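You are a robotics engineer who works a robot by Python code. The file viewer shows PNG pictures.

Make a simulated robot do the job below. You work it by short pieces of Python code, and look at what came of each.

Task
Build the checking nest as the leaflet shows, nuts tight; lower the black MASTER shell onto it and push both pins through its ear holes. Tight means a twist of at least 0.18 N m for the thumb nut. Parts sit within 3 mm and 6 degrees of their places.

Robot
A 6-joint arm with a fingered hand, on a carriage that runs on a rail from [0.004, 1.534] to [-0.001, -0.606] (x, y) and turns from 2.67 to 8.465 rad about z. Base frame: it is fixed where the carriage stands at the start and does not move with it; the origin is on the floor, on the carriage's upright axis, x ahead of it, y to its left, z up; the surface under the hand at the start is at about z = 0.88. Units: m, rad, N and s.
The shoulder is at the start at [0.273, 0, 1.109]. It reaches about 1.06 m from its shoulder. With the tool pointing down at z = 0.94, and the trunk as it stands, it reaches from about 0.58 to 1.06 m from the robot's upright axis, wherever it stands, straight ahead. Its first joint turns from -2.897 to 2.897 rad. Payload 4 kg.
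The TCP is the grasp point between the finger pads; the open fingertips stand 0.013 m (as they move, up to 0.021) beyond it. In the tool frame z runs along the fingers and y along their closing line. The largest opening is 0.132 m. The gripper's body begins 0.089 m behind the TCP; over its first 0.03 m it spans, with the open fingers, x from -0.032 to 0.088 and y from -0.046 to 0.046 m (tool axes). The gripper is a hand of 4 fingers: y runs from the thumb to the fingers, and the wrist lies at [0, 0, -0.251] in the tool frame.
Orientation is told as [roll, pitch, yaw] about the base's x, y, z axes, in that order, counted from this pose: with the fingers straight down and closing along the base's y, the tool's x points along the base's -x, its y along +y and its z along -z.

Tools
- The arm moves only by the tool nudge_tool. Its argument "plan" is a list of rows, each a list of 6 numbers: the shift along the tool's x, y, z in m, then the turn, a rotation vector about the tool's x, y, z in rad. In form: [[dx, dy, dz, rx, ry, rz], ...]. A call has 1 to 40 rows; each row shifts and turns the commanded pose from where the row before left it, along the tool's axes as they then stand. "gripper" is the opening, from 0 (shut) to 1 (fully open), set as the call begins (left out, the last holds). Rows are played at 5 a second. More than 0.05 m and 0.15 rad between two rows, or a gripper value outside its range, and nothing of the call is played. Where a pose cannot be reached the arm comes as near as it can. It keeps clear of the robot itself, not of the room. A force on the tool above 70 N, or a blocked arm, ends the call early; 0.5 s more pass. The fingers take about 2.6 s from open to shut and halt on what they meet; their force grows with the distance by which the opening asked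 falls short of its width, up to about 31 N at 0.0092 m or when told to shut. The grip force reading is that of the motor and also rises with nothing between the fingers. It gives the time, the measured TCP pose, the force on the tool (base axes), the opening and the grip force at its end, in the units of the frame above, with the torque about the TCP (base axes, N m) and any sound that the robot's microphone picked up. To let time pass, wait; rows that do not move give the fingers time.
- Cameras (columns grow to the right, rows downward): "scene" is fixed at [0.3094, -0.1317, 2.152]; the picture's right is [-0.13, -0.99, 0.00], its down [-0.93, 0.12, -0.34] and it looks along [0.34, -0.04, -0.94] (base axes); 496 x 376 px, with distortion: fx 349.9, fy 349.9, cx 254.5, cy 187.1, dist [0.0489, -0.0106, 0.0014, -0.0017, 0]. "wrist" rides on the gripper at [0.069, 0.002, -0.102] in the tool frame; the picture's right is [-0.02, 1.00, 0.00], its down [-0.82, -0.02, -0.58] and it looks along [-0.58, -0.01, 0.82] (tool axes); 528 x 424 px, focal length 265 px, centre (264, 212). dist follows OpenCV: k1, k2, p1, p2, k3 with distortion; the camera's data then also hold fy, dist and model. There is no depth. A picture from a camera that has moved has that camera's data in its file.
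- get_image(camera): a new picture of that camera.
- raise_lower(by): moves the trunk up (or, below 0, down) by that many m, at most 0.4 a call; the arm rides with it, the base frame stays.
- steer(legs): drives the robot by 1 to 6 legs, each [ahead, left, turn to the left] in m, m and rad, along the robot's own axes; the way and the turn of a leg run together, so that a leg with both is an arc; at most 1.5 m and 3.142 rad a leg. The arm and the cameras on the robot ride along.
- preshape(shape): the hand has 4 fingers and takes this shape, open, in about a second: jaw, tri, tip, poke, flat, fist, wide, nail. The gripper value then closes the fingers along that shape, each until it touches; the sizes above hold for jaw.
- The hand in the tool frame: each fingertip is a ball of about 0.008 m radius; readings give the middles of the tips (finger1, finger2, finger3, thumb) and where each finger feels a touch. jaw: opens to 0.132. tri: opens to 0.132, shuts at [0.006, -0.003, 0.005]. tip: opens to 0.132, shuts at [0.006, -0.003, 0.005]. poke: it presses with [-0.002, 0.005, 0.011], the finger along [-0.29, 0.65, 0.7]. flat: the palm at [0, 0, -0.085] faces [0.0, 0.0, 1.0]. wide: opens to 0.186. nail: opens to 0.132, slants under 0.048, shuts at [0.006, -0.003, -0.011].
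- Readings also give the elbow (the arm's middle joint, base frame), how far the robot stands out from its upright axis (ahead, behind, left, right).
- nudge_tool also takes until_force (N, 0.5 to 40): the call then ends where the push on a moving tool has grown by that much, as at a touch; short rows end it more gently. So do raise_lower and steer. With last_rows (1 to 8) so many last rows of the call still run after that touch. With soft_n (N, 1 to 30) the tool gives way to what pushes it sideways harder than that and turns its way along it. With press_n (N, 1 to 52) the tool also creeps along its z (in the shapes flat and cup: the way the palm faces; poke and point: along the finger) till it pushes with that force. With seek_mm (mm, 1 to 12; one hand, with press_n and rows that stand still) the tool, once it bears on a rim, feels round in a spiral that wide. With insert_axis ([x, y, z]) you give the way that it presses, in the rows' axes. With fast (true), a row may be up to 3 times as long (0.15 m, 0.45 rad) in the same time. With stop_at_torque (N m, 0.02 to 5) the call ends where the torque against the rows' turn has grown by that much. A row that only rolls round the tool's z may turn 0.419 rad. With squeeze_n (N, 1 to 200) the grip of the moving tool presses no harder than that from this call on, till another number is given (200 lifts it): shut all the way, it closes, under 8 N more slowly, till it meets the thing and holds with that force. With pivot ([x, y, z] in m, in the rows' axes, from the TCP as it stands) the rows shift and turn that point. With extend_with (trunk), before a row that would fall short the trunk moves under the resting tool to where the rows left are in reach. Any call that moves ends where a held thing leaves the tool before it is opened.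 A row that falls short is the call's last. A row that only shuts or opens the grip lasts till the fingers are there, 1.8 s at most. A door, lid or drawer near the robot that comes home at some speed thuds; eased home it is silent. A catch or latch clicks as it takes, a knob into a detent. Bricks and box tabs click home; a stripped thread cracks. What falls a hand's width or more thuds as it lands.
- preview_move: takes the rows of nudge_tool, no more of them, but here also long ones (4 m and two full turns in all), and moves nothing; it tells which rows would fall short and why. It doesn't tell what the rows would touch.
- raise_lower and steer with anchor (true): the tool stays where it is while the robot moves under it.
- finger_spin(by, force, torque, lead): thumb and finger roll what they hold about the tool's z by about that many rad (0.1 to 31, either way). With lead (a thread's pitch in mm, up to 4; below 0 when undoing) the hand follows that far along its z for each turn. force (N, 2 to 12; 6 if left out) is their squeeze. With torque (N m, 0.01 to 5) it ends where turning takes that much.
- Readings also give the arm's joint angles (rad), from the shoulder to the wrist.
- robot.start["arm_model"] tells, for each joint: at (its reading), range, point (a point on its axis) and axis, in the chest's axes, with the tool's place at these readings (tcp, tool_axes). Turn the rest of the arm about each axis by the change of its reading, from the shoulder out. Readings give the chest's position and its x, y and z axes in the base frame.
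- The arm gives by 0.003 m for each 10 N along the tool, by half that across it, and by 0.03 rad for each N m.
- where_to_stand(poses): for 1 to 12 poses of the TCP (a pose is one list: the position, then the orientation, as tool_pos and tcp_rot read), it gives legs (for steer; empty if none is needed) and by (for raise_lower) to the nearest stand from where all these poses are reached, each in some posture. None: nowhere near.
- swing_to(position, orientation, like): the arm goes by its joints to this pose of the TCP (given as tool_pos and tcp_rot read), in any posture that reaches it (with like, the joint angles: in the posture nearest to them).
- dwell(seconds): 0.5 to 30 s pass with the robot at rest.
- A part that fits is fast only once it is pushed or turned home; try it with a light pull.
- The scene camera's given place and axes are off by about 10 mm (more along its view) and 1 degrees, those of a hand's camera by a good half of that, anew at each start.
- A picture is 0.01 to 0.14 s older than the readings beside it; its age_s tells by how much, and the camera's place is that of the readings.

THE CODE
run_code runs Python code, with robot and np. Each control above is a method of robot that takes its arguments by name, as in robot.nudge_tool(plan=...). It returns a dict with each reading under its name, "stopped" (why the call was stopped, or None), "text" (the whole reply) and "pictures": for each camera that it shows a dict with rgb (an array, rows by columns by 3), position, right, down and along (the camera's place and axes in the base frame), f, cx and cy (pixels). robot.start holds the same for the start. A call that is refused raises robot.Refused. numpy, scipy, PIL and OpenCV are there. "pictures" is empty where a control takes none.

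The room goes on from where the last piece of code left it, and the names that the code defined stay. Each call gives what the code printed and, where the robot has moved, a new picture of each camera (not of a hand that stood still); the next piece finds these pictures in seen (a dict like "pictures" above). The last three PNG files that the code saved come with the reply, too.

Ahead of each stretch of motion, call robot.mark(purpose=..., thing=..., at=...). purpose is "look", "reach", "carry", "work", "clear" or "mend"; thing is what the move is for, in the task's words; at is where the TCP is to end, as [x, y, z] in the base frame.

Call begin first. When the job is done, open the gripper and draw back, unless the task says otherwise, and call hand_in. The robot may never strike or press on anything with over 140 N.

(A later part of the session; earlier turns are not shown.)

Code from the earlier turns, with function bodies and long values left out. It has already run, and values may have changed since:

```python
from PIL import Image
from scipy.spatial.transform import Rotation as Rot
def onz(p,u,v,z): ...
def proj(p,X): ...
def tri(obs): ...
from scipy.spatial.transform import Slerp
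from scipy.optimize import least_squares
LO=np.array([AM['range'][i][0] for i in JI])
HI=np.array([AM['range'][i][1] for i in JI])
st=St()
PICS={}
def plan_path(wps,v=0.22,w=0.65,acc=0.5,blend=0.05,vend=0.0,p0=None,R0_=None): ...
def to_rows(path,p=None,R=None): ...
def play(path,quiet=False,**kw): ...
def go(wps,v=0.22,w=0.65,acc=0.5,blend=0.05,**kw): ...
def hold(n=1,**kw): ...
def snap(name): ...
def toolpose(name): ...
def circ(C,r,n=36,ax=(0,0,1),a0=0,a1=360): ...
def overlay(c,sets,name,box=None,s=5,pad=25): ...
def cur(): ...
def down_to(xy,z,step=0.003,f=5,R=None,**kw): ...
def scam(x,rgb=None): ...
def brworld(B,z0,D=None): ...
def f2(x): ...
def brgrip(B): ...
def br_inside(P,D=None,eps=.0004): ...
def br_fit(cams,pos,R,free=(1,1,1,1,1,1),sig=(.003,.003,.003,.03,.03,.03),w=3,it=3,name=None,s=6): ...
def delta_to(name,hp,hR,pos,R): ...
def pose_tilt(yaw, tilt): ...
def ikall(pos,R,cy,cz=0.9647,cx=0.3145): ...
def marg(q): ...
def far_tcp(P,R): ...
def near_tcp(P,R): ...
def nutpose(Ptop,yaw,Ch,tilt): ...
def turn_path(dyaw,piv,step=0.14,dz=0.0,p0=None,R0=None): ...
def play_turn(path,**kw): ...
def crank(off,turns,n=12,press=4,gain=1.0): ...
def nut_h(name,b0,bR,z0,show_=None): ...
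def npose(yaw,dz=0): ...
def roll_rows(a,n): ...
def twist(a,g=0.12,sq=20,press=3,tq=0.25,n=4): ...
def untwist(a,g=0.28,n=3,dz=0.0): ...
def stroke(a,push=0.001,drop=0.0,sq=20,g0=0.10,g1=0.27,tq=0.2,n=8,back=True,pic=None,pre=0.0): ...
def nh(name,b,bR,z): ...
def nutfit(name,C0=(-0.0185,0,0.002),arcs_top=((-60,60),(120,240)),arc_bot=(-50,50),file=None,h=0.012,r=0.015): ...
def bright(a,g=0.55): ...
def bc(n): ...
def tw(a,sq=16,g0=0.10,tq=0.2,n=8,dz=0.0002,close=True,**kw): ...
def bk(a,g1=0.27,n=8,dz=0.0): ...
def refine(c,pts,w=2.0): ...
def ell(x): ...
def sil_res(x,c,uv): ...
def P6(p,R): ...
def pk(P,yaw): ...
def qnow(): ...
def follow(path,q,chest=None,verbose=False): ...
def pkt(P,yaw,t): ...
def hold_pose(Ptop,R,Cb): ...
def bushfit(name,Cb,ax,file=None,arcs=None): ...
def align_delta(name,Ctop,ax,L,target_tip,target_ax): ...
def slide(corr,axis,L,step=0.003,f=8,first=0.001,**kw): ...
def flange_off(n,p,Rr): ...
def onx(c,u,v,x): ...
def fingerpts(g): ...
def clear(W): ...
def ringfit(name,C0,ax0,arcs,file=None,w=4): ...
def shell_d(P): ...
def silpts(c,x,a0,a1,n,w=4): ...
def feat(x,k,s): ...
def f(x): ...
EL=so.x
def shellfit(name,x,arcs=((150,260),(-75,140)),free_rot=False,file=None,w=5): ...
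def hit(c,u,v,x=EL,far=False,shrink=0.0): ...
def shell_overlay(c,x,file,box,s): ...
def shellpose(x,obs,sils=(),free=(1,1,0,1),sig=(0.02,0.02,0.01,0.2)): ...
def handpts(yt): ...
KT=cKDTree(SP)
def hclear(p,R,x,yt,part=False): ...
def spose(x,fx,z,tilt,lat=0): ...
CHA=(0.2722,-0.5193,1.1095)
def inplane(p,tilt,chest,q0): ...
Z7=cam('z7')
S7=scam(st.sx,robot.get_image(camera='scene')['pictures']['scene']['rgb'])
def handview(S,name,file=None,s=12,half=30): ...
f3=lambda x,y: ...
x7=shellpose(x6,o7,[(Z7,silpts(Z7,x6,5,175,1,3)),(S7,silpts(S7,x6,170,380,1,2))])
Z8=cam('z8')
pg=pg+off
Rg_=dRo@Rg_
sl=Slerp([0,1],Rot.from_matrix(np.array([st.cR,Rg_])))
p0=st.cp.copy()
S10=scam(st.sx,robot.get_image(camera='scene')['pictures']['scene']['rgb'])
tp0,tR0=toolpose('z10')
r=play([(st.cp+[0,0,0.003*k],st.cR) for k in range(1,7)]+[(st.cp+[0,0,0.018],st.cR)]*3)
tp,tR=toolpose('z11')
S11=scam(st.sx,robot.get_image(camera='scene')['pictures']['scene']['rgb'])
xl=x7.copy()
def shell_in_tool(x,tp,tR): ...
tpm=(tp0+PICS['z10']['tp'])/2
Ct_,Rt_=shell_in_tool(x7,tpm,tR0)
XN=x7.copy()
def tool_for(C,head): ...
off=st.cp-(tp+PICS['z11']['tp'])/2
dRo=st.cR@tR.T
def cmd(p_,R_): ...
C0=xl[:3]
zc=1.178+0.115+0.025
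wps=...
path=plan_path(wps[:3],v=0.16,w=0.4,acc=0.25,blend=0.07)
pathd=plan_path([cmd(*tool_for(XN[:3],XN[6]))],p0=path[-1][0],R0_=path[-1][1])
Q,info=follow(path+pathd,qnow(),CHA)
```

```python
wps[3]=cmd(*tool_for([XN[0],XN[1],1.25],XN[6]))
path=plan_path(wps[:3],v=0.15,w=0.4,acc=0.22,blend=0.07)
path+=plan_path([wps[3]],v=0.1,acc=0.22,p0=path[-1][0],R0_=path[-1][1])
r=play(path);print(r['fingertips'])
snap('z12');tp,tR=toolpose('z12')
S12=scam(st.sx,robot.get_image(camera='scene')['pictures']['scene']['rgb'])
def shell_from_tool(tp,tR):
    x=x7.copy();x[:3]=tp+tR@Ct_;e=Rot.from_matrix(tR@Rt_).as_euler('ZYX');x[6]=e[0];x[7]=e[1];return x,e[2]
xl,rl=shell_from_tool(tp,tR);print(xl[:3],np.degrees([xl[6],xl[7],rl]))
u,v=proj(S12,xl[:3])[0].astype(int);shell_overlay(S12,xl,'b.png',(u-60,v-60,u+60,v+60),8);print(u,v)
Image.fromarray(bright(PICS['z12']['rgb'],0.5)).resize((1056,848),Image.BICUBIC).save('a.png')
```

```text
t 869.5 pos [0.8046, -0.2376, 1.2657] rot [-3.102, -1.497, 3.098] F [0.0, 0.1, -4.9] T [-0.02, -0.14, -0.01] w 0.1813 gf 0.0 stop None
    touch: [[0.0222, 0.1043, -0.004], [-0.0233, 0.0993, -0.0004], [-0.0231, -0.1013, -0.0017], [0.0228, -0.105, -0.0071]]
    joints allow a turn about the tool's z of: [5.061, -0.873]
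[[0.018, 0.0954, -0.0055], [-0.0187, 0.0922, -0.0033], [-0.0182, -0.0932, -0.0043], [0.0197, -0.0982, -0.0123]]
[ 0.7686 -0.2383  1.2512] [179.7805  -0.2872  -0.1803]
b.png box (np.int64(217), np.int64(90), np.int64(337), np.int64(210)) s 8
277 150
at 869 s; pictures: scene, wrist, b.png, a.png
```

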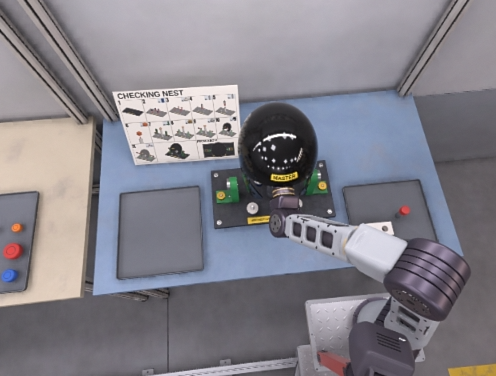

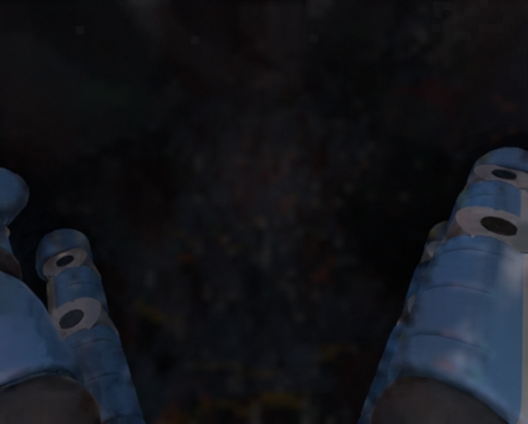

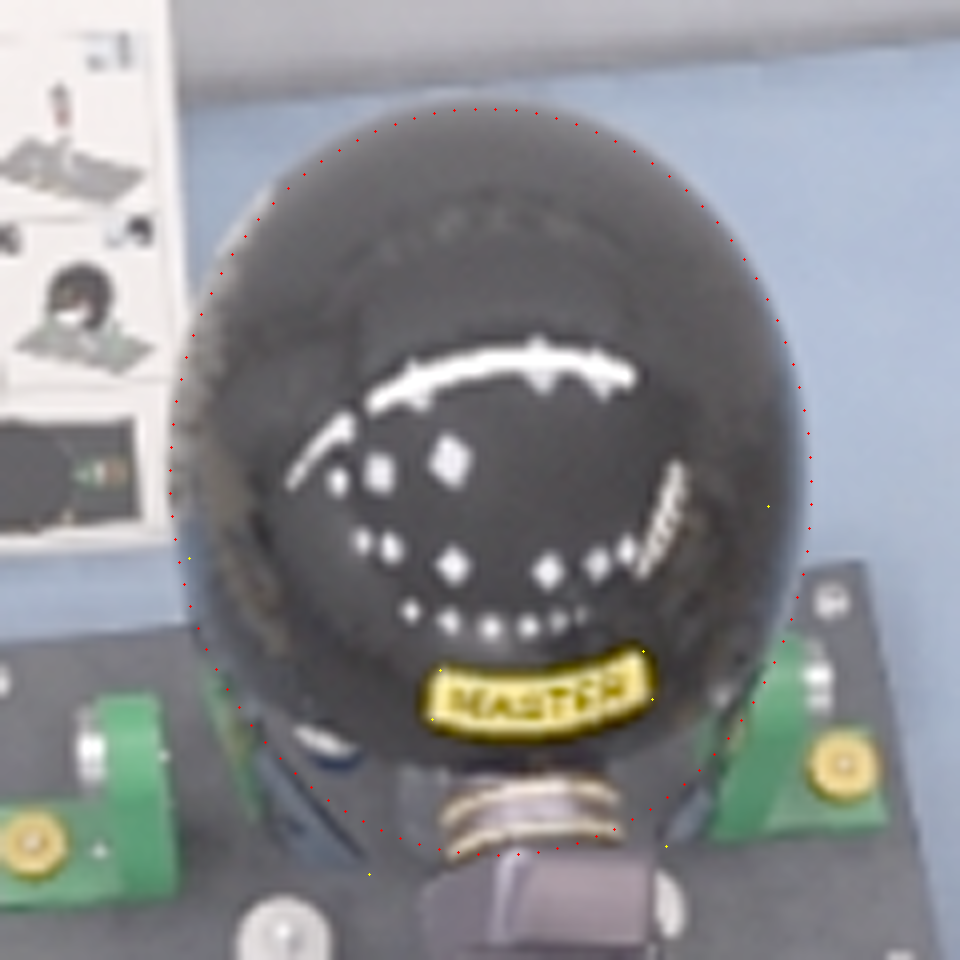

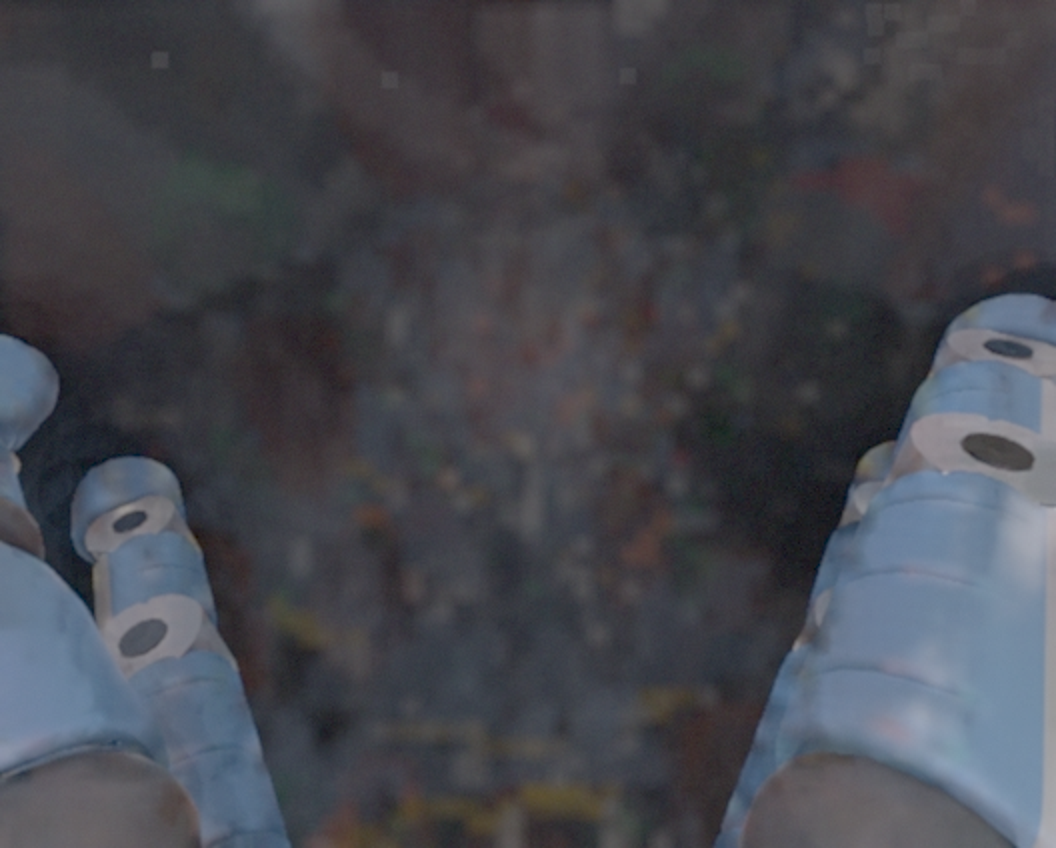

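```python
def label_pts(x,n=24,m=6):
    C,a,R=ell(x);lb,lt=x[8:11],x[11:14];P=[]
    for t in (np.arange(m)+.5)/m:
        q=lb*(1-t)+lt*t;az=np.arctan2(q[1]/a[1],q[0]/a[0]);k=np.hypot(q[0]/a[0],q[1]/a[1])
        for s in (np.arange(n)+.5)/n*2-1: P.append([a[0]*k*np.cos(az*s),a[1]*k*np.sin(az*s),q[2]])
    return np.array(P)@R.T+C
def mom(uv,w):
    m=(uv*w[:,None]).sum(0)/w.sum();d=uv-m;Cv=(d*w[:,None]).T@d/w.sum();return m,0.5*np.arctan2(2*Cv[0,1],Cv[0,0]-Cv[1,1])
def label_meas(S,x):
    uv=proj(S,label_pts(x));u0,v0=np.floor(uv.min(0)-4).astype(int);u1,v1=np.ceil(uv.max(0)+4).astype(int)
    a=S['rgb'][v0:v1+1,u0:u1+1].astype(float);w=np.clip((a[...,0]+a[...,1])/2-a[...,2]-25,0,70);vv,uu=np.mgrid[v0:v1+1,u0:u1+1]
    return mom(np.c_[uu.ravel(),vv.ravel()].astype(float),w.ravel())
def scene_fit(S,x,arc=(150,385),pitch=False):
    m,an=label_meas(S,x);uv=silpts(S,x,*arc,1,2.5)
    def mk(d): y=x.copy();y[:2]+=d[:2];y[6]+=d[2];y[7]+=d[3];return y
    def f(d):
        y=mk(d);P=proj(S,label_pts(y));m2,an2=mom(P,np.ones(len(P)));return np.r_[(m2-m)/0.1,(an2-an)/0.02,(np.array(sil_res(y,S,uv))-d[4])/0.4,d[3]/(0.05 if pitch else 1e-5)]
    so=least_squares(f,np.zeros(5),x_scale=[.001,.001,.01,.01,.1],loss='soft_l1');y=mk(so.x)
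    print('scene fit d',(so.x[:2]*1000).round(1),'mm  dhead',np.degrees(so.x[2]).round(1),'dpitch',np.degrees(so.x[3]).round(1),'edge bias',so.x[4].round(2),'res',so.fun[:3].round(1));return y
scene_fit(S7,x7,(170,380),True);scene_fit(S10,x7,(170,380),True)
xl11,_=shell_from_tool(*toolpose('z11'));scene_fit(S11,xl11,(170,380),True);scene_fit(S12,xl,pitch=True)
r=go([cmd(*tool_for([XN[0],XN[1],1.10],XN[6]))],v=0.09,acc=0.2);print(r['fingertips'])
snap('z13');tp,tR=toolpose('z13')
S13=scam(st.sx,robot.get_image(camera='scene')['pictures']['scene']['rgb'])
xl,rl=shell_from_tool(tp,tR);print(xl[:3],np.degrees([xl[6],xl[7],rl]));xs=scene_fit(S13,xl,pitch=True)
u,v=proj(S13,xl[:3])[0].astype(int);shell_overlay(S13,xs,'b.png',(u-60,v-60,u+60,v+60),8)
overlay(bc('z13'),[circ([0.77,-0.238,1.178],0.028,40),circ([0.77,-0.238,1.10],0.02,30),circ([0.77,-0.238,1.07],0.02,30)],'a.png',box=(0,0,528,424),s=2)
```

```text
scene fit d [-0.5  1.5] mm  dhead -0.8 dpitch -0.8 edge bias 0.1 res [0.1 0.1 0.8]
scene fit d [-0.3  1.3] mm  dhead -1.0 dpitch -0.7 edge bias 0.09 res [0.1 0.1 0.7]
scene fit d [ 1.6 -0. ] mm  dhead -0.9 dpitch 0.8 edge bias 0.04 res [ 0.  -0.   0.1]
scene fit d [3.5 0.7] mm  dhead -0.5 dpitch 1.6 edge bias -0.12 res [-0.3 -0.   0.4]
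t 872.2 pos [0.8045, -0.2386, 1.1136] rot [-3.103, -1.498, 3.1] F [0.5, -0.5, -6.7] T [0.05, -0.11, -0.01] w 0.1809 gf 0.0 stop None
    touch: [[0.0227, 0.1041, -0.0044], [-0.0237, 0.1002, 0.0003], [-0.0235, -0.1023, -0.0018], [0.0237, -0.1055, -0.0073]]
    joints allow a turn about the tool's z of: [4.712, -1.222]
[[0.018, 0.0954, -0.0055], [-0.0186, 0.0916, -0.0026], [-0.0182, -0.0932, -0.0043], [0.0176, -0.0979, -0.0119]]
[ 0.7682 -0.2393  1.1009] [179.8517  -0.2417  -0.2299]
scene fit d [ 8.  -0.6] mm  dhead -0.4 dpitch 4.2 edge bias -0.89 res [ 0.1 -0.1  0.6]
b.png box (np.int64(214), np.int64(111), np.int64(334), np.int64(231)) s 8
a.png box (0, 0, 528, 424) s 2
at 872 s; pictures: scene, wrist, b.png, a.png
```

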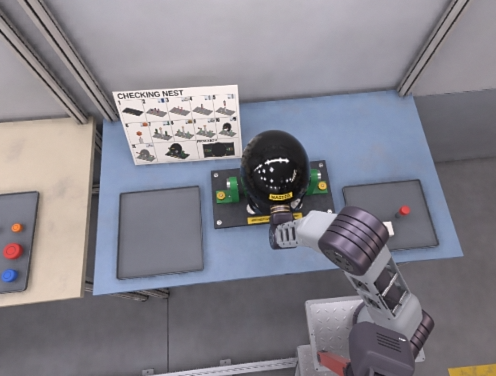

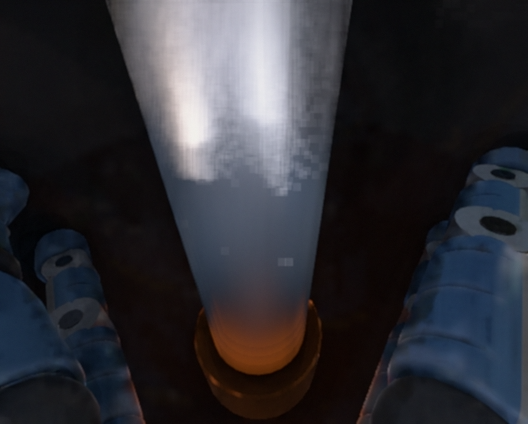

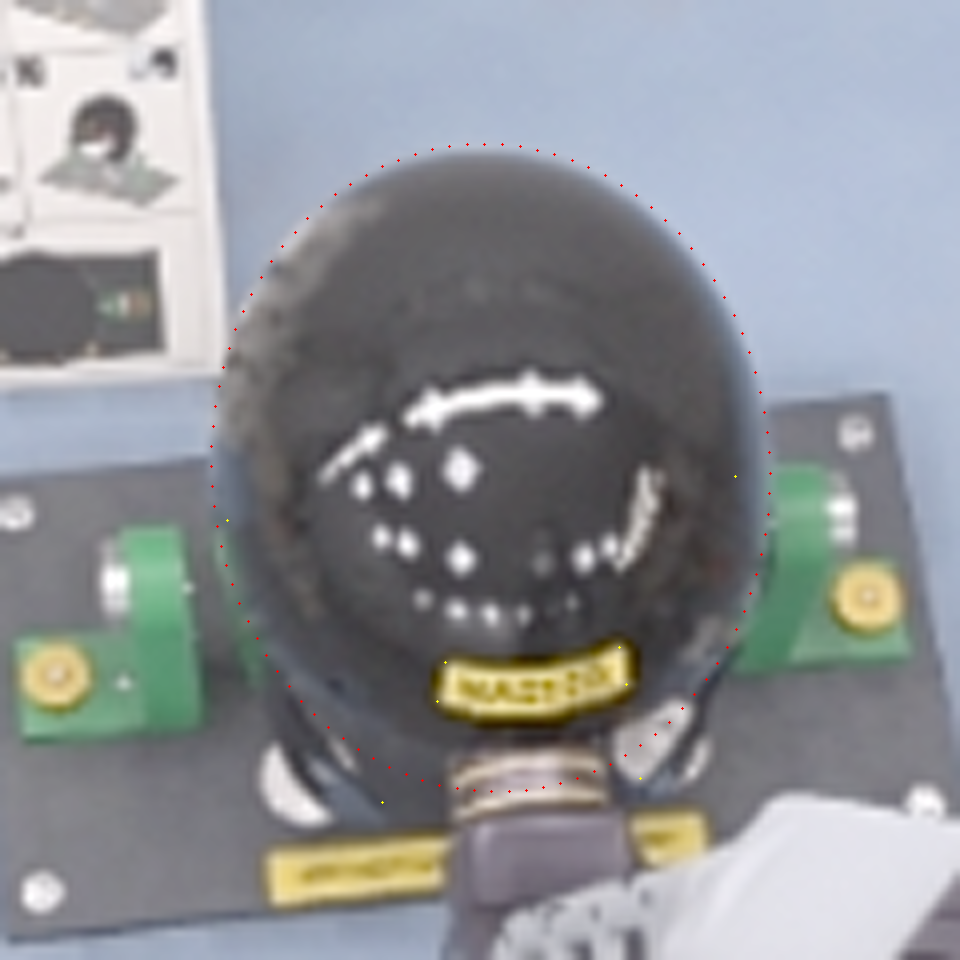

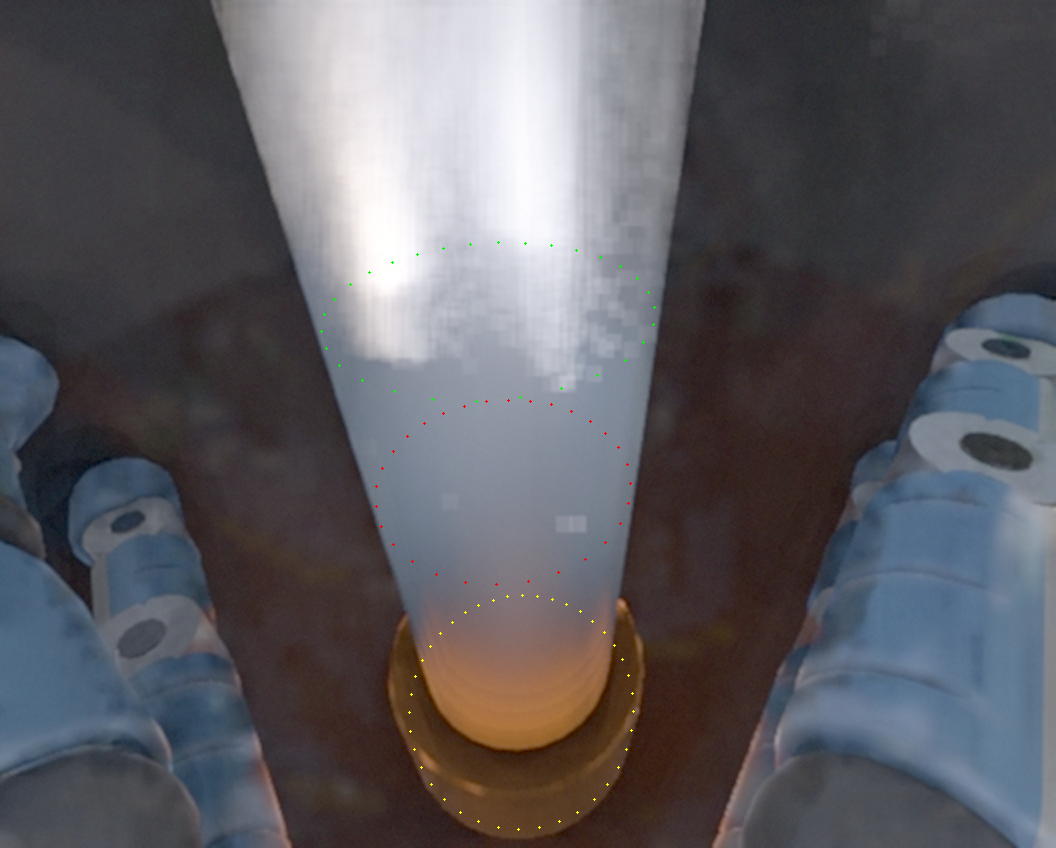

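```python
print(tri([(Z7,*f3(487,166)),(Z8,*f3(300,42))]),tri([(Z7,*f3(1056,178)),(Z8,*f3(1240,-5))]))
C,a,R=ell(x7);jl=[R.T@(onz(Z7,*f3(*q),0.88)-C) for q in[(487,166),(1056,178)]];print('jaw foot',jl)
rim=[R.T@(onz(Z7,*f3(*q),0.88)-C) for q in[(660,413),(700,430),(770,439),(850,430),(890,415)]];print('rear rim',np.round(rim,3))
print('rear rim z8',np.round([R.T@(onz(Z8,*f3(*q),0.88)-C) for q in[(620,205),(700,218),(780,219),(880,208),(965,191)]],3))
print('rear rim tri',R.T@(tri([(Z7,*f3(770,439)),(Z8,*f3(780,219))])[0]-C),R.T@(tri([(Z7,*f3(660,413)),(Z8,*f3(620,205))])[0]-C),R.T@(tri([(Z7,*f3(890,415)),(Z8,*f3(965,191))])[0]-C))
JF=np.array([(jl[0][0]+jl[1][0])/2,(jl[0][1]-jl[1][1])/2,-0.115])
acc=np.mean([robot.get_image(camera='scene')['pictures']['scene']['rgb'] for i in range(3)],0).astype(np.uint8);S13=scam(st.sx,acc)
C,a,R=ell(xl);o=R.T@(S13['position']-C)/a;d=np.linalg.norm(o);u_=o/d
sets=[np.array([feat(xl,k,s_) for k in('lb','lt','j') for s_ in(1,-1)]),(circ(u_/d,np.sqrt(1-1/d**2),100,u_)*a)@R.T+C,np.array([C+R@(JF*[1,s_,1]) for s_ in(1,-1)]),np.r_[circ([0.7031,-0.1586,0.9455],0.02,24),circ([0.7032,-0.3168,0.9455],0.02,24)]]
overlay(dict(S13,rgb=bright(acc,0.5)),sets,'b.png',box=(232,122,318,228),s=12)
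```

```text
(array([ 0.8641, -0.7229,  0.8901]), [array([1.2, 0.7]), array([-2.2, -0.7])]) (array([ 0.9045, -0.5599,  0.8889]), [array([-0.2,  0.1]), array([ 0.4, -0.1])])
jaw foot [array([ 0.0823,  0.0881, -0.1149]), array([ 0.0828, -0.0889, -0.1149])]
rear rim [[-0.055  0.052 -0.115]
 [-0.07   0.035 -0.115]
 [-0.078 -0.    -0.115]
 [-0.068 -0.04  -0.115]
 [-0.054 -0.057 -0.115]]
rear rim z8 [[-0.057  0.057 -0.115]
 [-0.078  0.031 -0.115]
 [-0.084  0.001 -0.115]
 [-0.073 -0.037 -0.115]
 [-0.055 -0.065 -0.115]]
rear rim tri [-0.0739  0.0002 -0.1126] [-0.0511  0.0537 -0.1129] [-0.0517 -0.0607 -0.1138]
b.png box (232, 122, 318, 228) s 12
at 872 s; pictures: b.png
```

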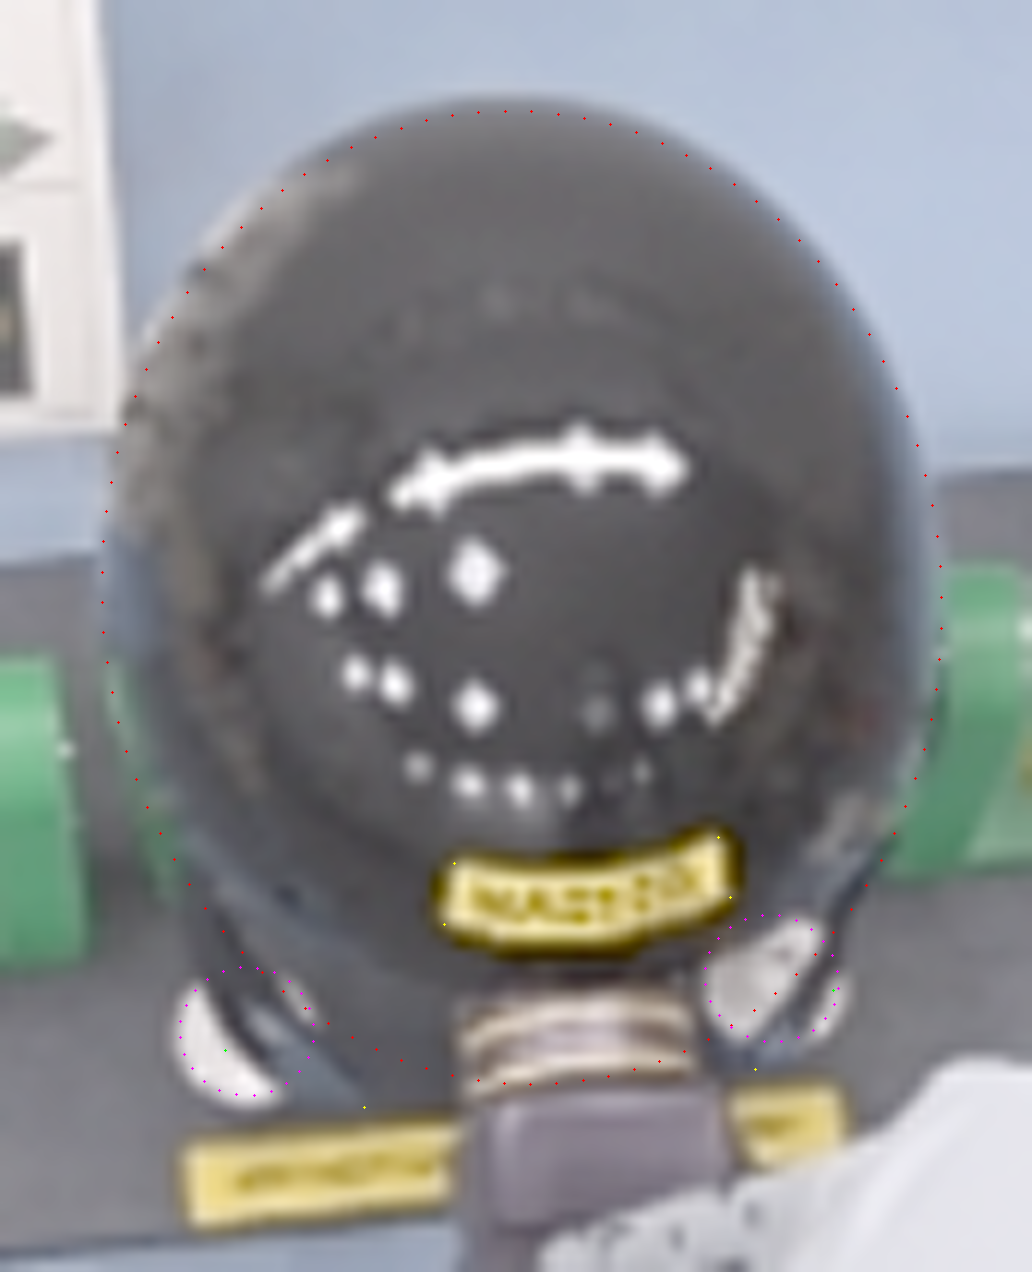

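```python
from PIL import Image
g=robot.get_image(camera='scene');im=g['pictures']['scene']['rgb']
Image.fromarray(im).resize((1488,1128),Image.LANCZOS).save('sc.png')
g=robot.get_image(camera='wrist');im=g['pictures']['wrist']['rgb']
Image.fromarray(im).resize((1056,848),Image.LANCZOS).save('wr.png')
print(XN, Ct_, Rt_, off, dRo)
print(cmd(*tool_for(XN[:3],np.radians(179.75))))
```

```text
[ 0.7688 -0.2382  1.0612  0.1306  0.1121  0.1299  3.1372 -0.      0.1106  0.0356  0.0606  0.1004  0.0325  0.0765  0.1202  0.0537 -0.0585 -0.0009  0.107
 -0.0377] [ 0.0115 -0.0004 -0.0372] [[-0.0756  0.0047 -0.9971]
 [ 0.     -1.     -0.0047]
 [-0.9971 -0.0004  0.0756]] [ 0.0005 -0.0006  0.0015] [[ 1.      0.0014  0.0034]
 [-0.0014  1.     -0.0024]
 [-0.0034  0.0024  1.    ]]
(array([ 0.8056, -0.2384,  1.0769]), array([[ 0.0722,  0.0057,  0.9974],
       [-0.0028,  1.    , -0.0055],
       [-0.9974, -0.0024,  0.0722]]))
at 872 s; pictures: sc.png, wr.png
```

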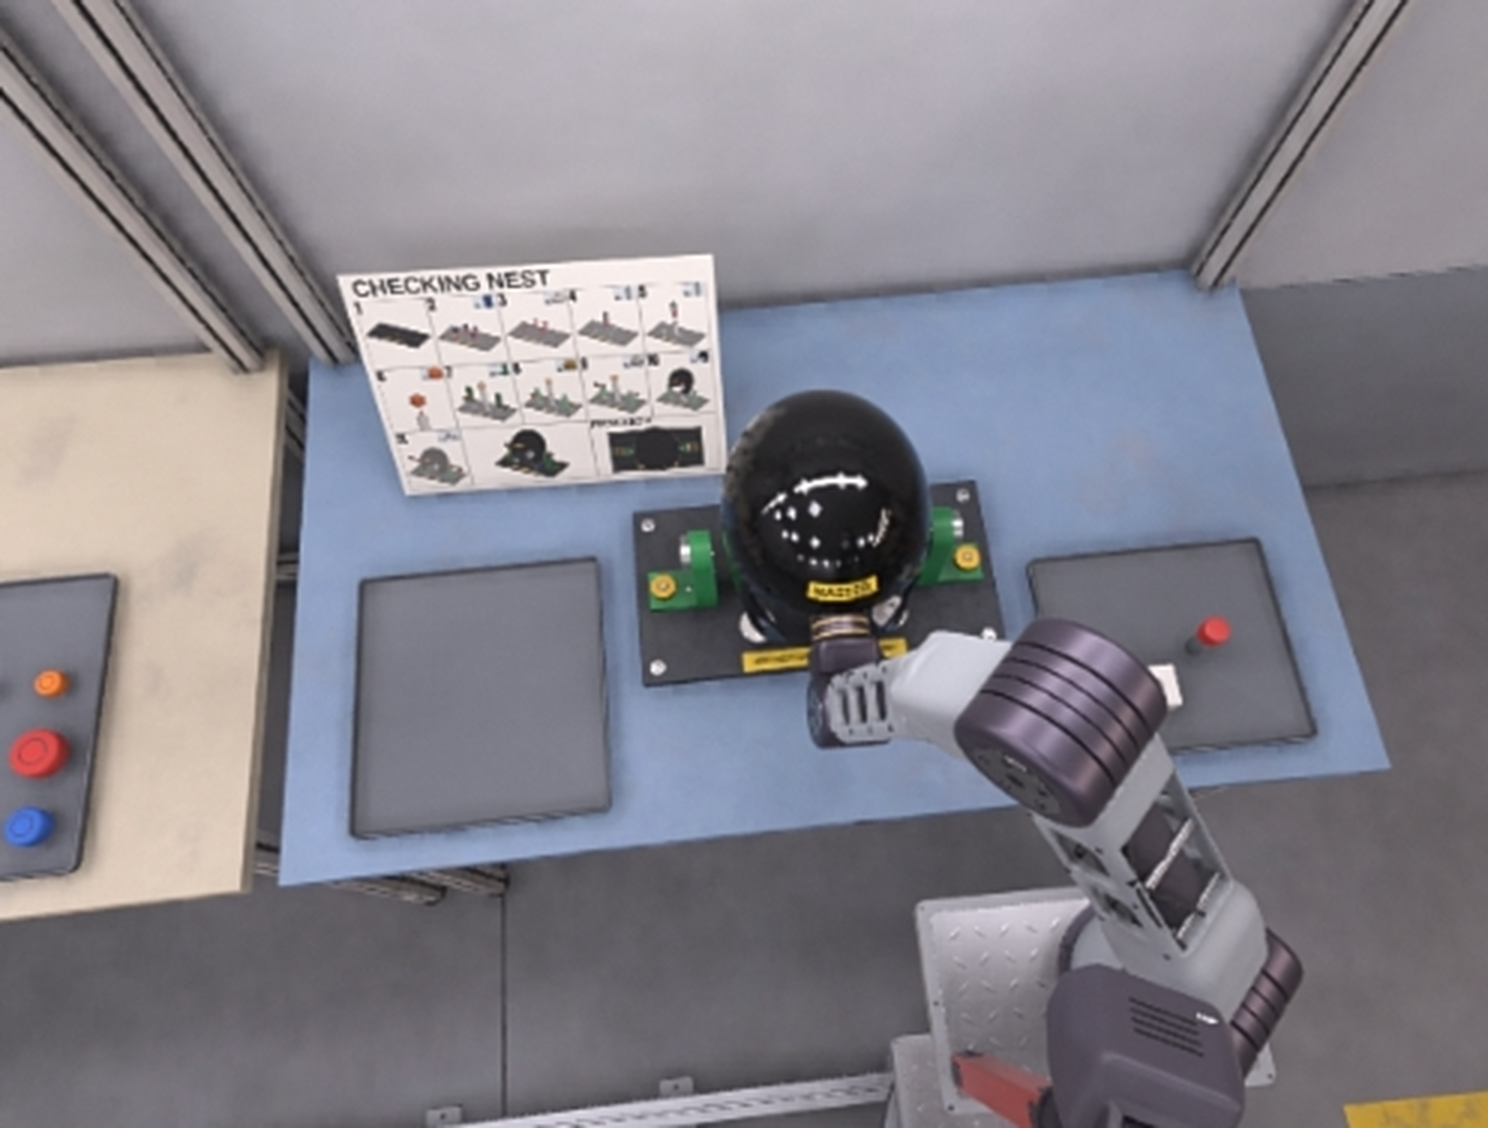

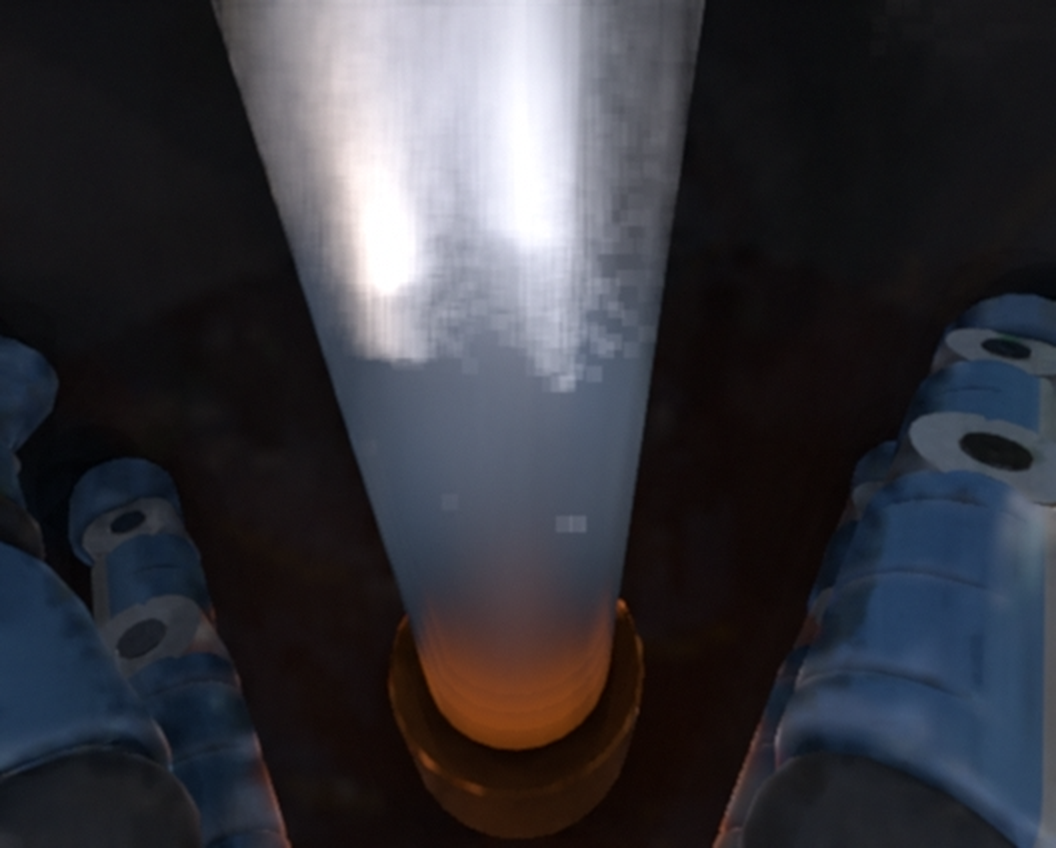

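```python
robot.mark(purpose='carry',thing='MASTER shell',at=[0.805,-0.238,1.075])
r=down_to((0.8052,-0.2382),1.073,step=0.003,f=3.5)
print(r['text'])
```

```text
t 875.7 pos [0.8035, -0.2392, 1.0737] rot [-3.057, -1.508, 3.054] F [-0.2, 0.3, 2.0] T [-0.05, 0.14, -0.03] w 0.1855 gf 0.0 stop None
    touch: [[0.0231, 0.1036, -0.005], [-0.022, 0.1, 0.0009], [-0.0227, -0.1023, -0.0019], [0.0228, -0.1059, -0.0068]]
    joints allow a turn about the tool's z of: [4.712, -1.222]
clock: 875.7
tool_pos: [0.8035, -0.2392, 1.0737]
tcp_rot: [-3.057, -1.508, 3.054]
contact_force: [-0.2, 0.3, 2.0]
torque: [-0.05, 0.14, -0.03]
grip_width: 0.1855
finger_force: 0.0
shape: wide
fingertips: [[0.018, 0.0954, -0.0055], [-0.0186, 0.0916, -0.0026], [-0.0177, -0.0935, -0.0056], [0.0176, -0.0979, -0.0119]]
touch: [[0.0231, 0.1036, -0.005], [-0.022, 0.1, 0.0009], [-0.0227, -0.1023, -0.0019], [0.0228, -0.1059, -0.0068]]
joint angles: [-0.794, 0.656, 0.0, 2.304, 0.789, -1.506, -1.705]
elbow: [0.4751, -0.313, 1.4201]
joints allow a turn about the tool's z of: [4.712, -1.222]
trunk travel left (down, up): [-0.425, 0.203]
robot x, y, heading: [-0.0032, -0.5195, -0.011]
stands out: [0.809, 0.3, 2.281, 0.32]
chest position: [0.2719, -0.5197, 1.1092]
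chest axes: [[1.0, -0.0095, 0.0], [0.0095, 1.0, 0.0], [0.0, 0.0, 1.0]]
at 876 s; pictures: scene, wrist
```

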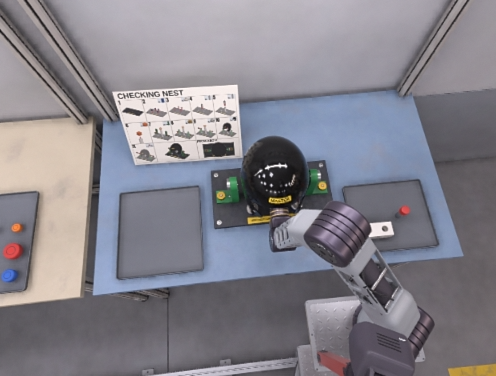

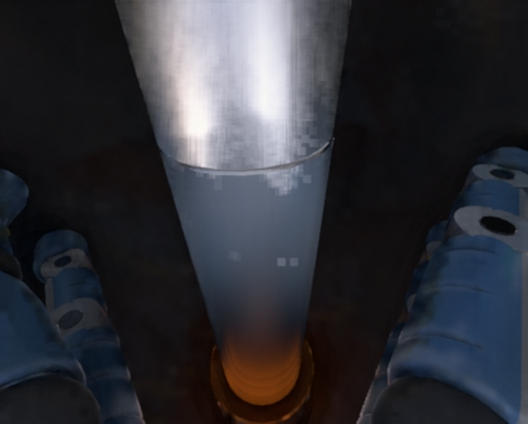

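```python
ims=[robot.get_image(camera='scene')['pictures']['scene']['rgb'].astype(float) for _ in range(6)]
S14=scam(st.sx,np.mean(ims,0).astype(np.uint8))
snap('z14')
tp,tR=toolpose('z14');print(tp)
x,roll=shell_from_tool(tp,tR);print(x[:3],np.degrees(x[6:8]),np.degrees(roll))
shell_overlay(S14,XN,'ov.png',(205,125,345,240),9)
```

```text
[ 0.804  -0.2387  1.0738]
[ 0.7677 -0.2391  1.0599] [179.7796  -0.5982] -0.01212868496390409
ov.png box (205, 125, 345, 240) s 9
at 876 s; pictures: ov.png
```

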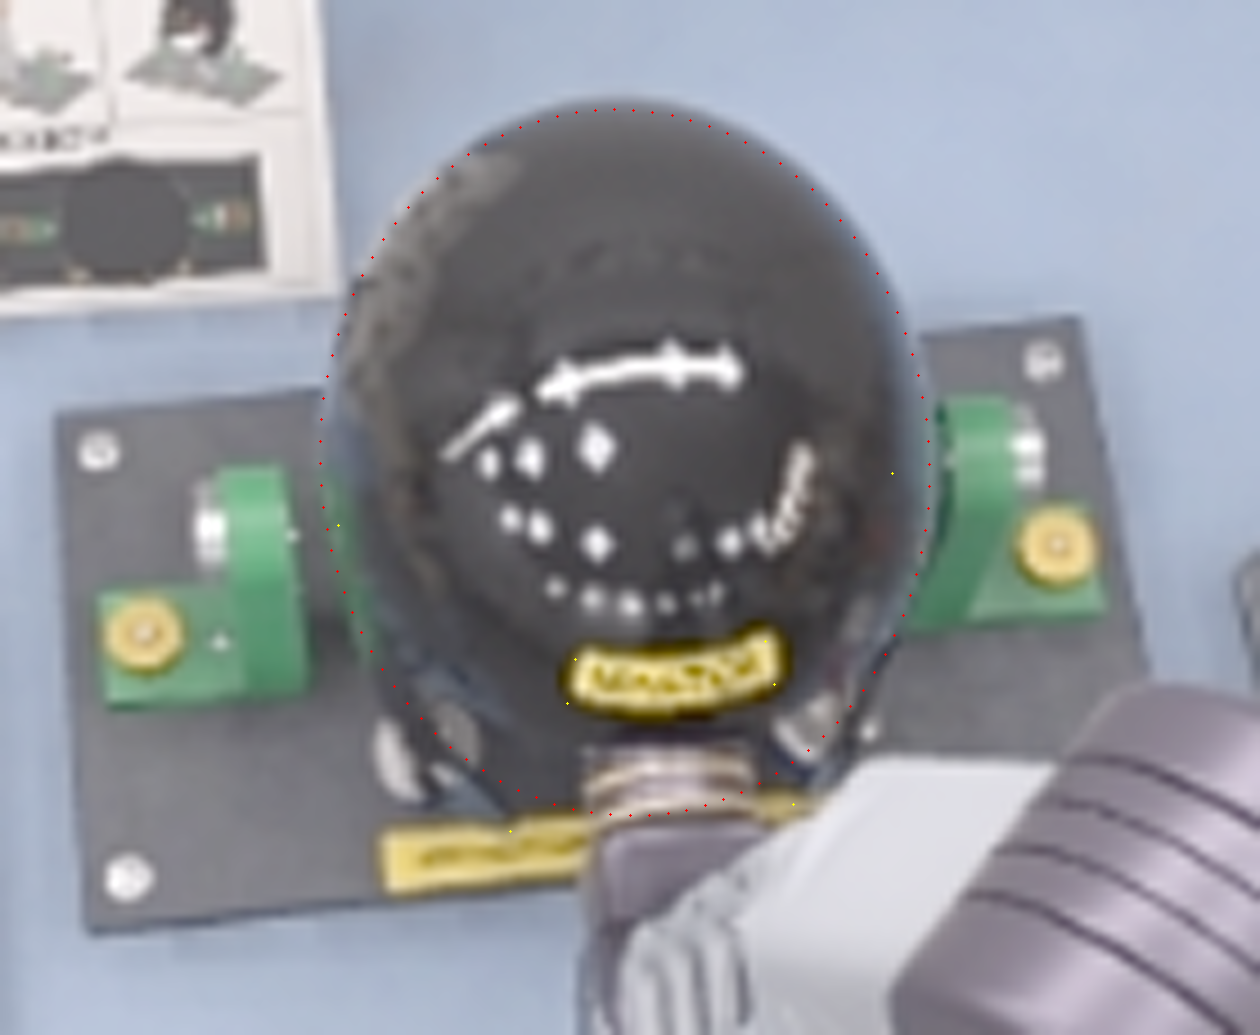

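```python
print(LO,HI)
Rc=st.cR.copy()
for yt in (0.034,0.038):
  for z in (1.05,1.044,1.039,1.034):
    row=[]
    for x in np.arange(0.80,0.59,-0.02):
        c=hclear(np.array([x,-0.2385,z]),Rc,XN,yt);row.append('%d/%d'%(c[0]*1000,c[1]*1000))
    print(yt,z,row)
# block on the top of the hand
C_,a_,Rs_=ell(XN)
for z in (1.05,1.044,1.039,1.034):
    B=np.array([(-0.057,y,zz) for y in(-0.02,0,0.02) for zz in(-0.097,-0.114,-0.131)])
    print(z,[int(1000*KT.query((np.array([x,-0.2385,z])+B@Rc.T-C_)@Rs_)[0].min()) for x in np.arange(0.80,0.69,-0.01)])
q=qnow()
path=plan_path([(np.array([0.805,-0.2382,1.041]),Rc),(np.array([0.60,-0.2382,1.041]),Rc)],v=0.1,blend=0.01)
Q,info=follow(path,q,CHA);print(info);print(Q[::2].round(2))
```

```text
[-2.8623 -1.4661  0.0349 -2.8623 -2.0071 -3.002 ] [2.8623 2.0595 2.5656 2.8623 2.0071 3.002 ]
0.034 1.05 ['35/-3', '29/-4', '22/10', '17/11', '12/18', '10/34', '12/52', '13/72', '15/91', '25/111', '41/131']
0.034 1.044 ['32/-6', '26/-8', '19/7', '13/8', '8/16', '5/33', '8/51', '11/71', '17/90', '25/110', '39/130']
0.034 1.039 ['29/-6', '23/-8', '17/6', '10/6', '5/14', '1/32', '3/51', '6/71', '13/90', '22/110', '37/130']
0.034 1.034 ['26/-5', '20/-6', '16/7', '8/7', '2/15', '-2/32', '0/51', '2/71', '10/90', '20/110', '36/130']
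0.038 1.05 ['35/-3', '29/-4', '22/10', '16/11', '10/18', '9/34', '11/52', '12/72', '14/91', '26/111', '41/131']
0.038 1.044 ['32/-6', '26/-8', '19/7', '13/8', '7/16', '4/33', '6/51', '10/71', '15/90', '23/110', '38/130']
0.038 1.039 ['29/-6', '23/-8', '17/6', '10/6', '4/14', '0/32', '2/51', '5/71', '11/90', '20/110', '36/130']
0.038 1.034 ['26/-5', '20/-6', '15/7', '8/7', '1/15', '-3/32', '-1/51', '1/71', '7/90', '17/110', '34/130']
1.05 [16, 6, 0, 3, 3, 0, 6, 16, 26, 36, 46, 56]
1.044 [17, 8, 4, 5, 4, 2, 6, 16, 26, 36, 46, 56]
1.039 [19, 12, 9, 9, 9, 6, 9, 17, 27, 36, 46, 56]
1.034 [22, 15, 14, 13, 13, 11, 13, 20, 28, 38, 47, 57]
{'err': np.float64(0.0016), 'marg': [1.56, 1.32, 0.0, 1.54, 0.32, 1.32], 'step': np.float64(0.06), 'j5min': np.float64(1.53)}
[[-0.79  0.66  2.3   0.79 -1.51 -1.7 ]
 [-0.79  0.74  2.29  0.79 -1.56 -1.66]
 [-0.86  0.74  2.35  0.86 -1.61 -1.61]
 [-0.94  0.73  2.42  0.95 -1.65 -1.57]
 [-1.04  0.72  2.48  1.05 -1.67 -1.52]
 [-1.15  0.72  2.53  1.17 -1.69 -1.47]
 [-1.27  0.72  2.56  1.29 -1.68 -1.43]]
at 876 s; pictures: none, as the robot has not moved
```

```python
P,rad=handpts(0.036)
for z in (1.074,1.05,1.042):
  for x in (0.804,0.78,0.76,0.70):
    W=np.array([x,-0.2385,z])+P@Rc.T;d,i=KT.query((W-C_)@Rs_);d=d-rad;k=np.argmin(d)
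    print(z,x,'hand pt',P[k].round(3),rad[k],'shell pt',KT.data[i[k]].round(3),round(d[k],4))
import matplotlib;matplotlib.use('Agg');import matplotlib.pyplot as plt
D=KT.data;fig,ax=plt.subplots(1,2,figsize=(12,6));ax[0].plot(D[:,0],D[:,2],'.',ms=1);m=D[:,0]>0.05;ax[1].plot(D[m,1],D[m,2],'.',ms=1)
for a in ax:a.set_aspect('equal');a.grid()
plt.savefig('kt.png')
```

```text
1.074 0.804 hand pt [ 0.    0.   -0.15] 0.036 shell pt [0.124 0.001 0.035] -0.0016
1.074 0.78 hand pt [-0.027  0.038 -0.128] 0.008 shell pt [ 0.116 -0.039  0.032] -0.0054
1.074 0.76 hand pt [-0.027 -0.038 -0.104] 0.008 shell pt [0.115 0.04  0.033] -0.0062
1.074 0.7 hand pt [-0.018 -0.051 -0.041] 0.011 shell pt [0.111 0.05  0.029] -0.009
1.05 0.804 hand pt [ 0.072  0.    -0.106] 0.018 shell pt [ 0.08  -0.001 -0.1  ] -0.0003
1.05 0.78 hand pt [ 0.072  0.    -0.106] 0.018 shell pt [ 0.08  -0.001 -0.1  ] -0.0049
1.05 0.76 hand pt [ 0.027 -0.038 -0.116] 0.008 shell pt [ 0.121  0.053 -0.058] 0.0108
1.05 0.7 hand pt [ 0.018 -0.052 -0.048] 0.011 shell pt [ 0.112  0.062 -0.05 ] 0.0097
1.042 0.804 hand pt [ 0.072  0.    -0.106] 0.018 shell pt [ 0.08  -0.001 -0.1  ] -0.0029
1.042 0.78 hand pt [ 0.072  0.    -0.106] 0.018 shell pt [ 0.08  -0.001 -0.1  ] -0.0087
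1.042 0.76 hand pt [ 0.027 -0.038 -0.116] 0.008 shell pt [ 0.121  0.053 -0.058] 0.0073
1.042 0.7 hand pt [ 0.018 -0.052 -0.048] 0.011 shell pt [ 0.114  0.06  -0.052] 0.003
Traceback (most recent call last):
  File "code208", line 6, in <module>
    import matplotlib;matplotlib.use('Agg');import matplotlib.pyplot as plt
    ^^^^^^^^^^^^^^^^^
ModuleNotFoundError: No module named 'matplotlib'
at 876 s; pictures: none, as the robot has not moved
```

```python
from PIL import ImageDraw
D=KT.data
im=Image.new('RGB',(1200,600),'white');dr=ImageDraw.Draw(im)
for p in D:
    dr.point((300+p[0]*2000,300-p[2]*2000),fill='black')
    if p[0]>0.0: dr.point((900+p[1]*2000,300-p[2]*2000),fill='black')
im.save('kt.png')
print(list(PICS.keys())[-30:])
ks=[k for k in PICS if k.startswith('z')]
W_=Image.new('RGB',(528*4,424*((len(ks)+3)//4)))
for i,k in enumerate(ks):
    c=bc(k);t=Image.fromarray(c['rgb']);ImageDraw.Draw(t).text((5,5),k+str(PICS[k]['tp'].round(3)),fill='red');W_.paste(t,(528*(i%4),424*(i//4)))
W_.save('all.png')
```

```text
['x9', 'x10', 'y1', 'y2', 'y3', 'y4', 'y5', 'y6', 'y7', 'y8', 'y9', 'y10', 'y11', 'y12', 'y13', 'y14', 'z1', 'z2', 'z3', 'z4', 'z5', 'z6', 'z7', 'z8', 'z9', 'z10', 'z11', 'z12', 'z13', 'z14']
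at 876 s; pictures: kt.png
```

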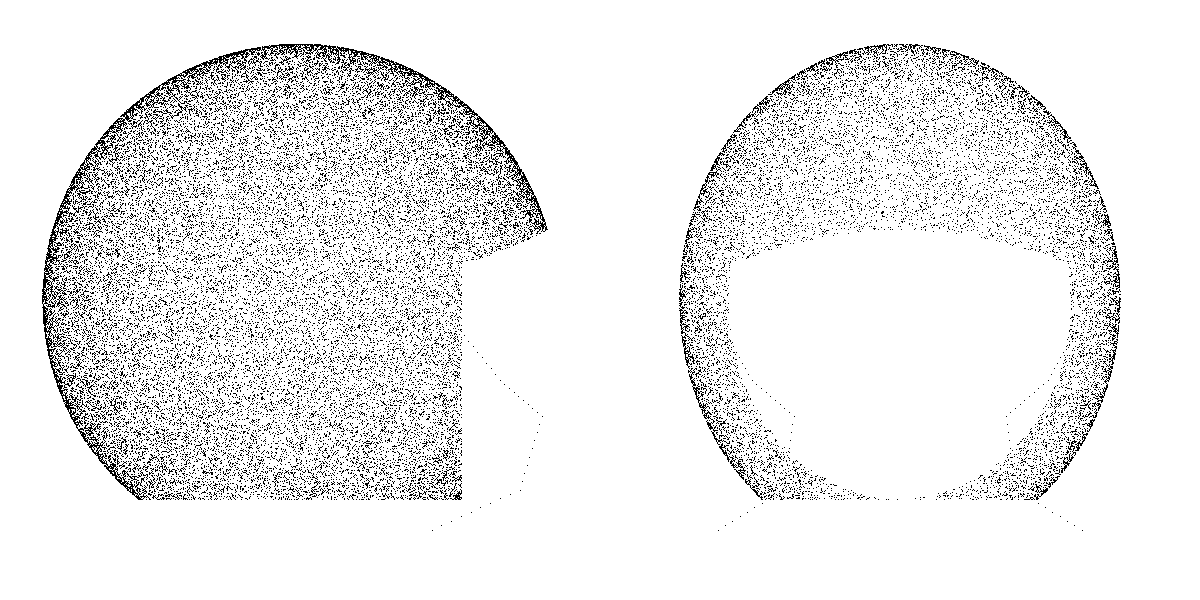

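View all.png

```text
The path all.png is not an absolute path, it should start with `/`. Maybe you meant /all.png?
```

```python
W_.save('all2.png');import os;print(os.getcwd())
for k in ks: print(k,PICS[k]['tp'].round(4))
```

```text
/workdir/runs/start0
z1 [ 0.9292 -0.5514  1.2004]
z2 [ 0.9672 -0.6623  1.0848]
z3 [ 0.9665 -0.6685  1.0555]
z4 [ 0.9675 -0.6658  1.0545]
z5 [ 0.9675 -0.6659  1.0549]
z6 [ 0.9738 -0.6649  1.0547]
z7 [ 0.8125 -0.6273  1.0501]
z8 [ 0.8411 -0.6308  0.9874]
z9 [ 1.0045 -0.6711  1.0035]
z10 [ 1.0088 -0.6722  1.0092]
z11 [ 1.0069 -0.6713  1.0263]
z12 [ 0.8046 -0.2376  1.2657]
z13 [ 0.8045 -0.2386  1.1136]
z14 [ 0.8035 -0.2392  1.0737]
at 876 s; pictures: none, as the robot has not moved
```

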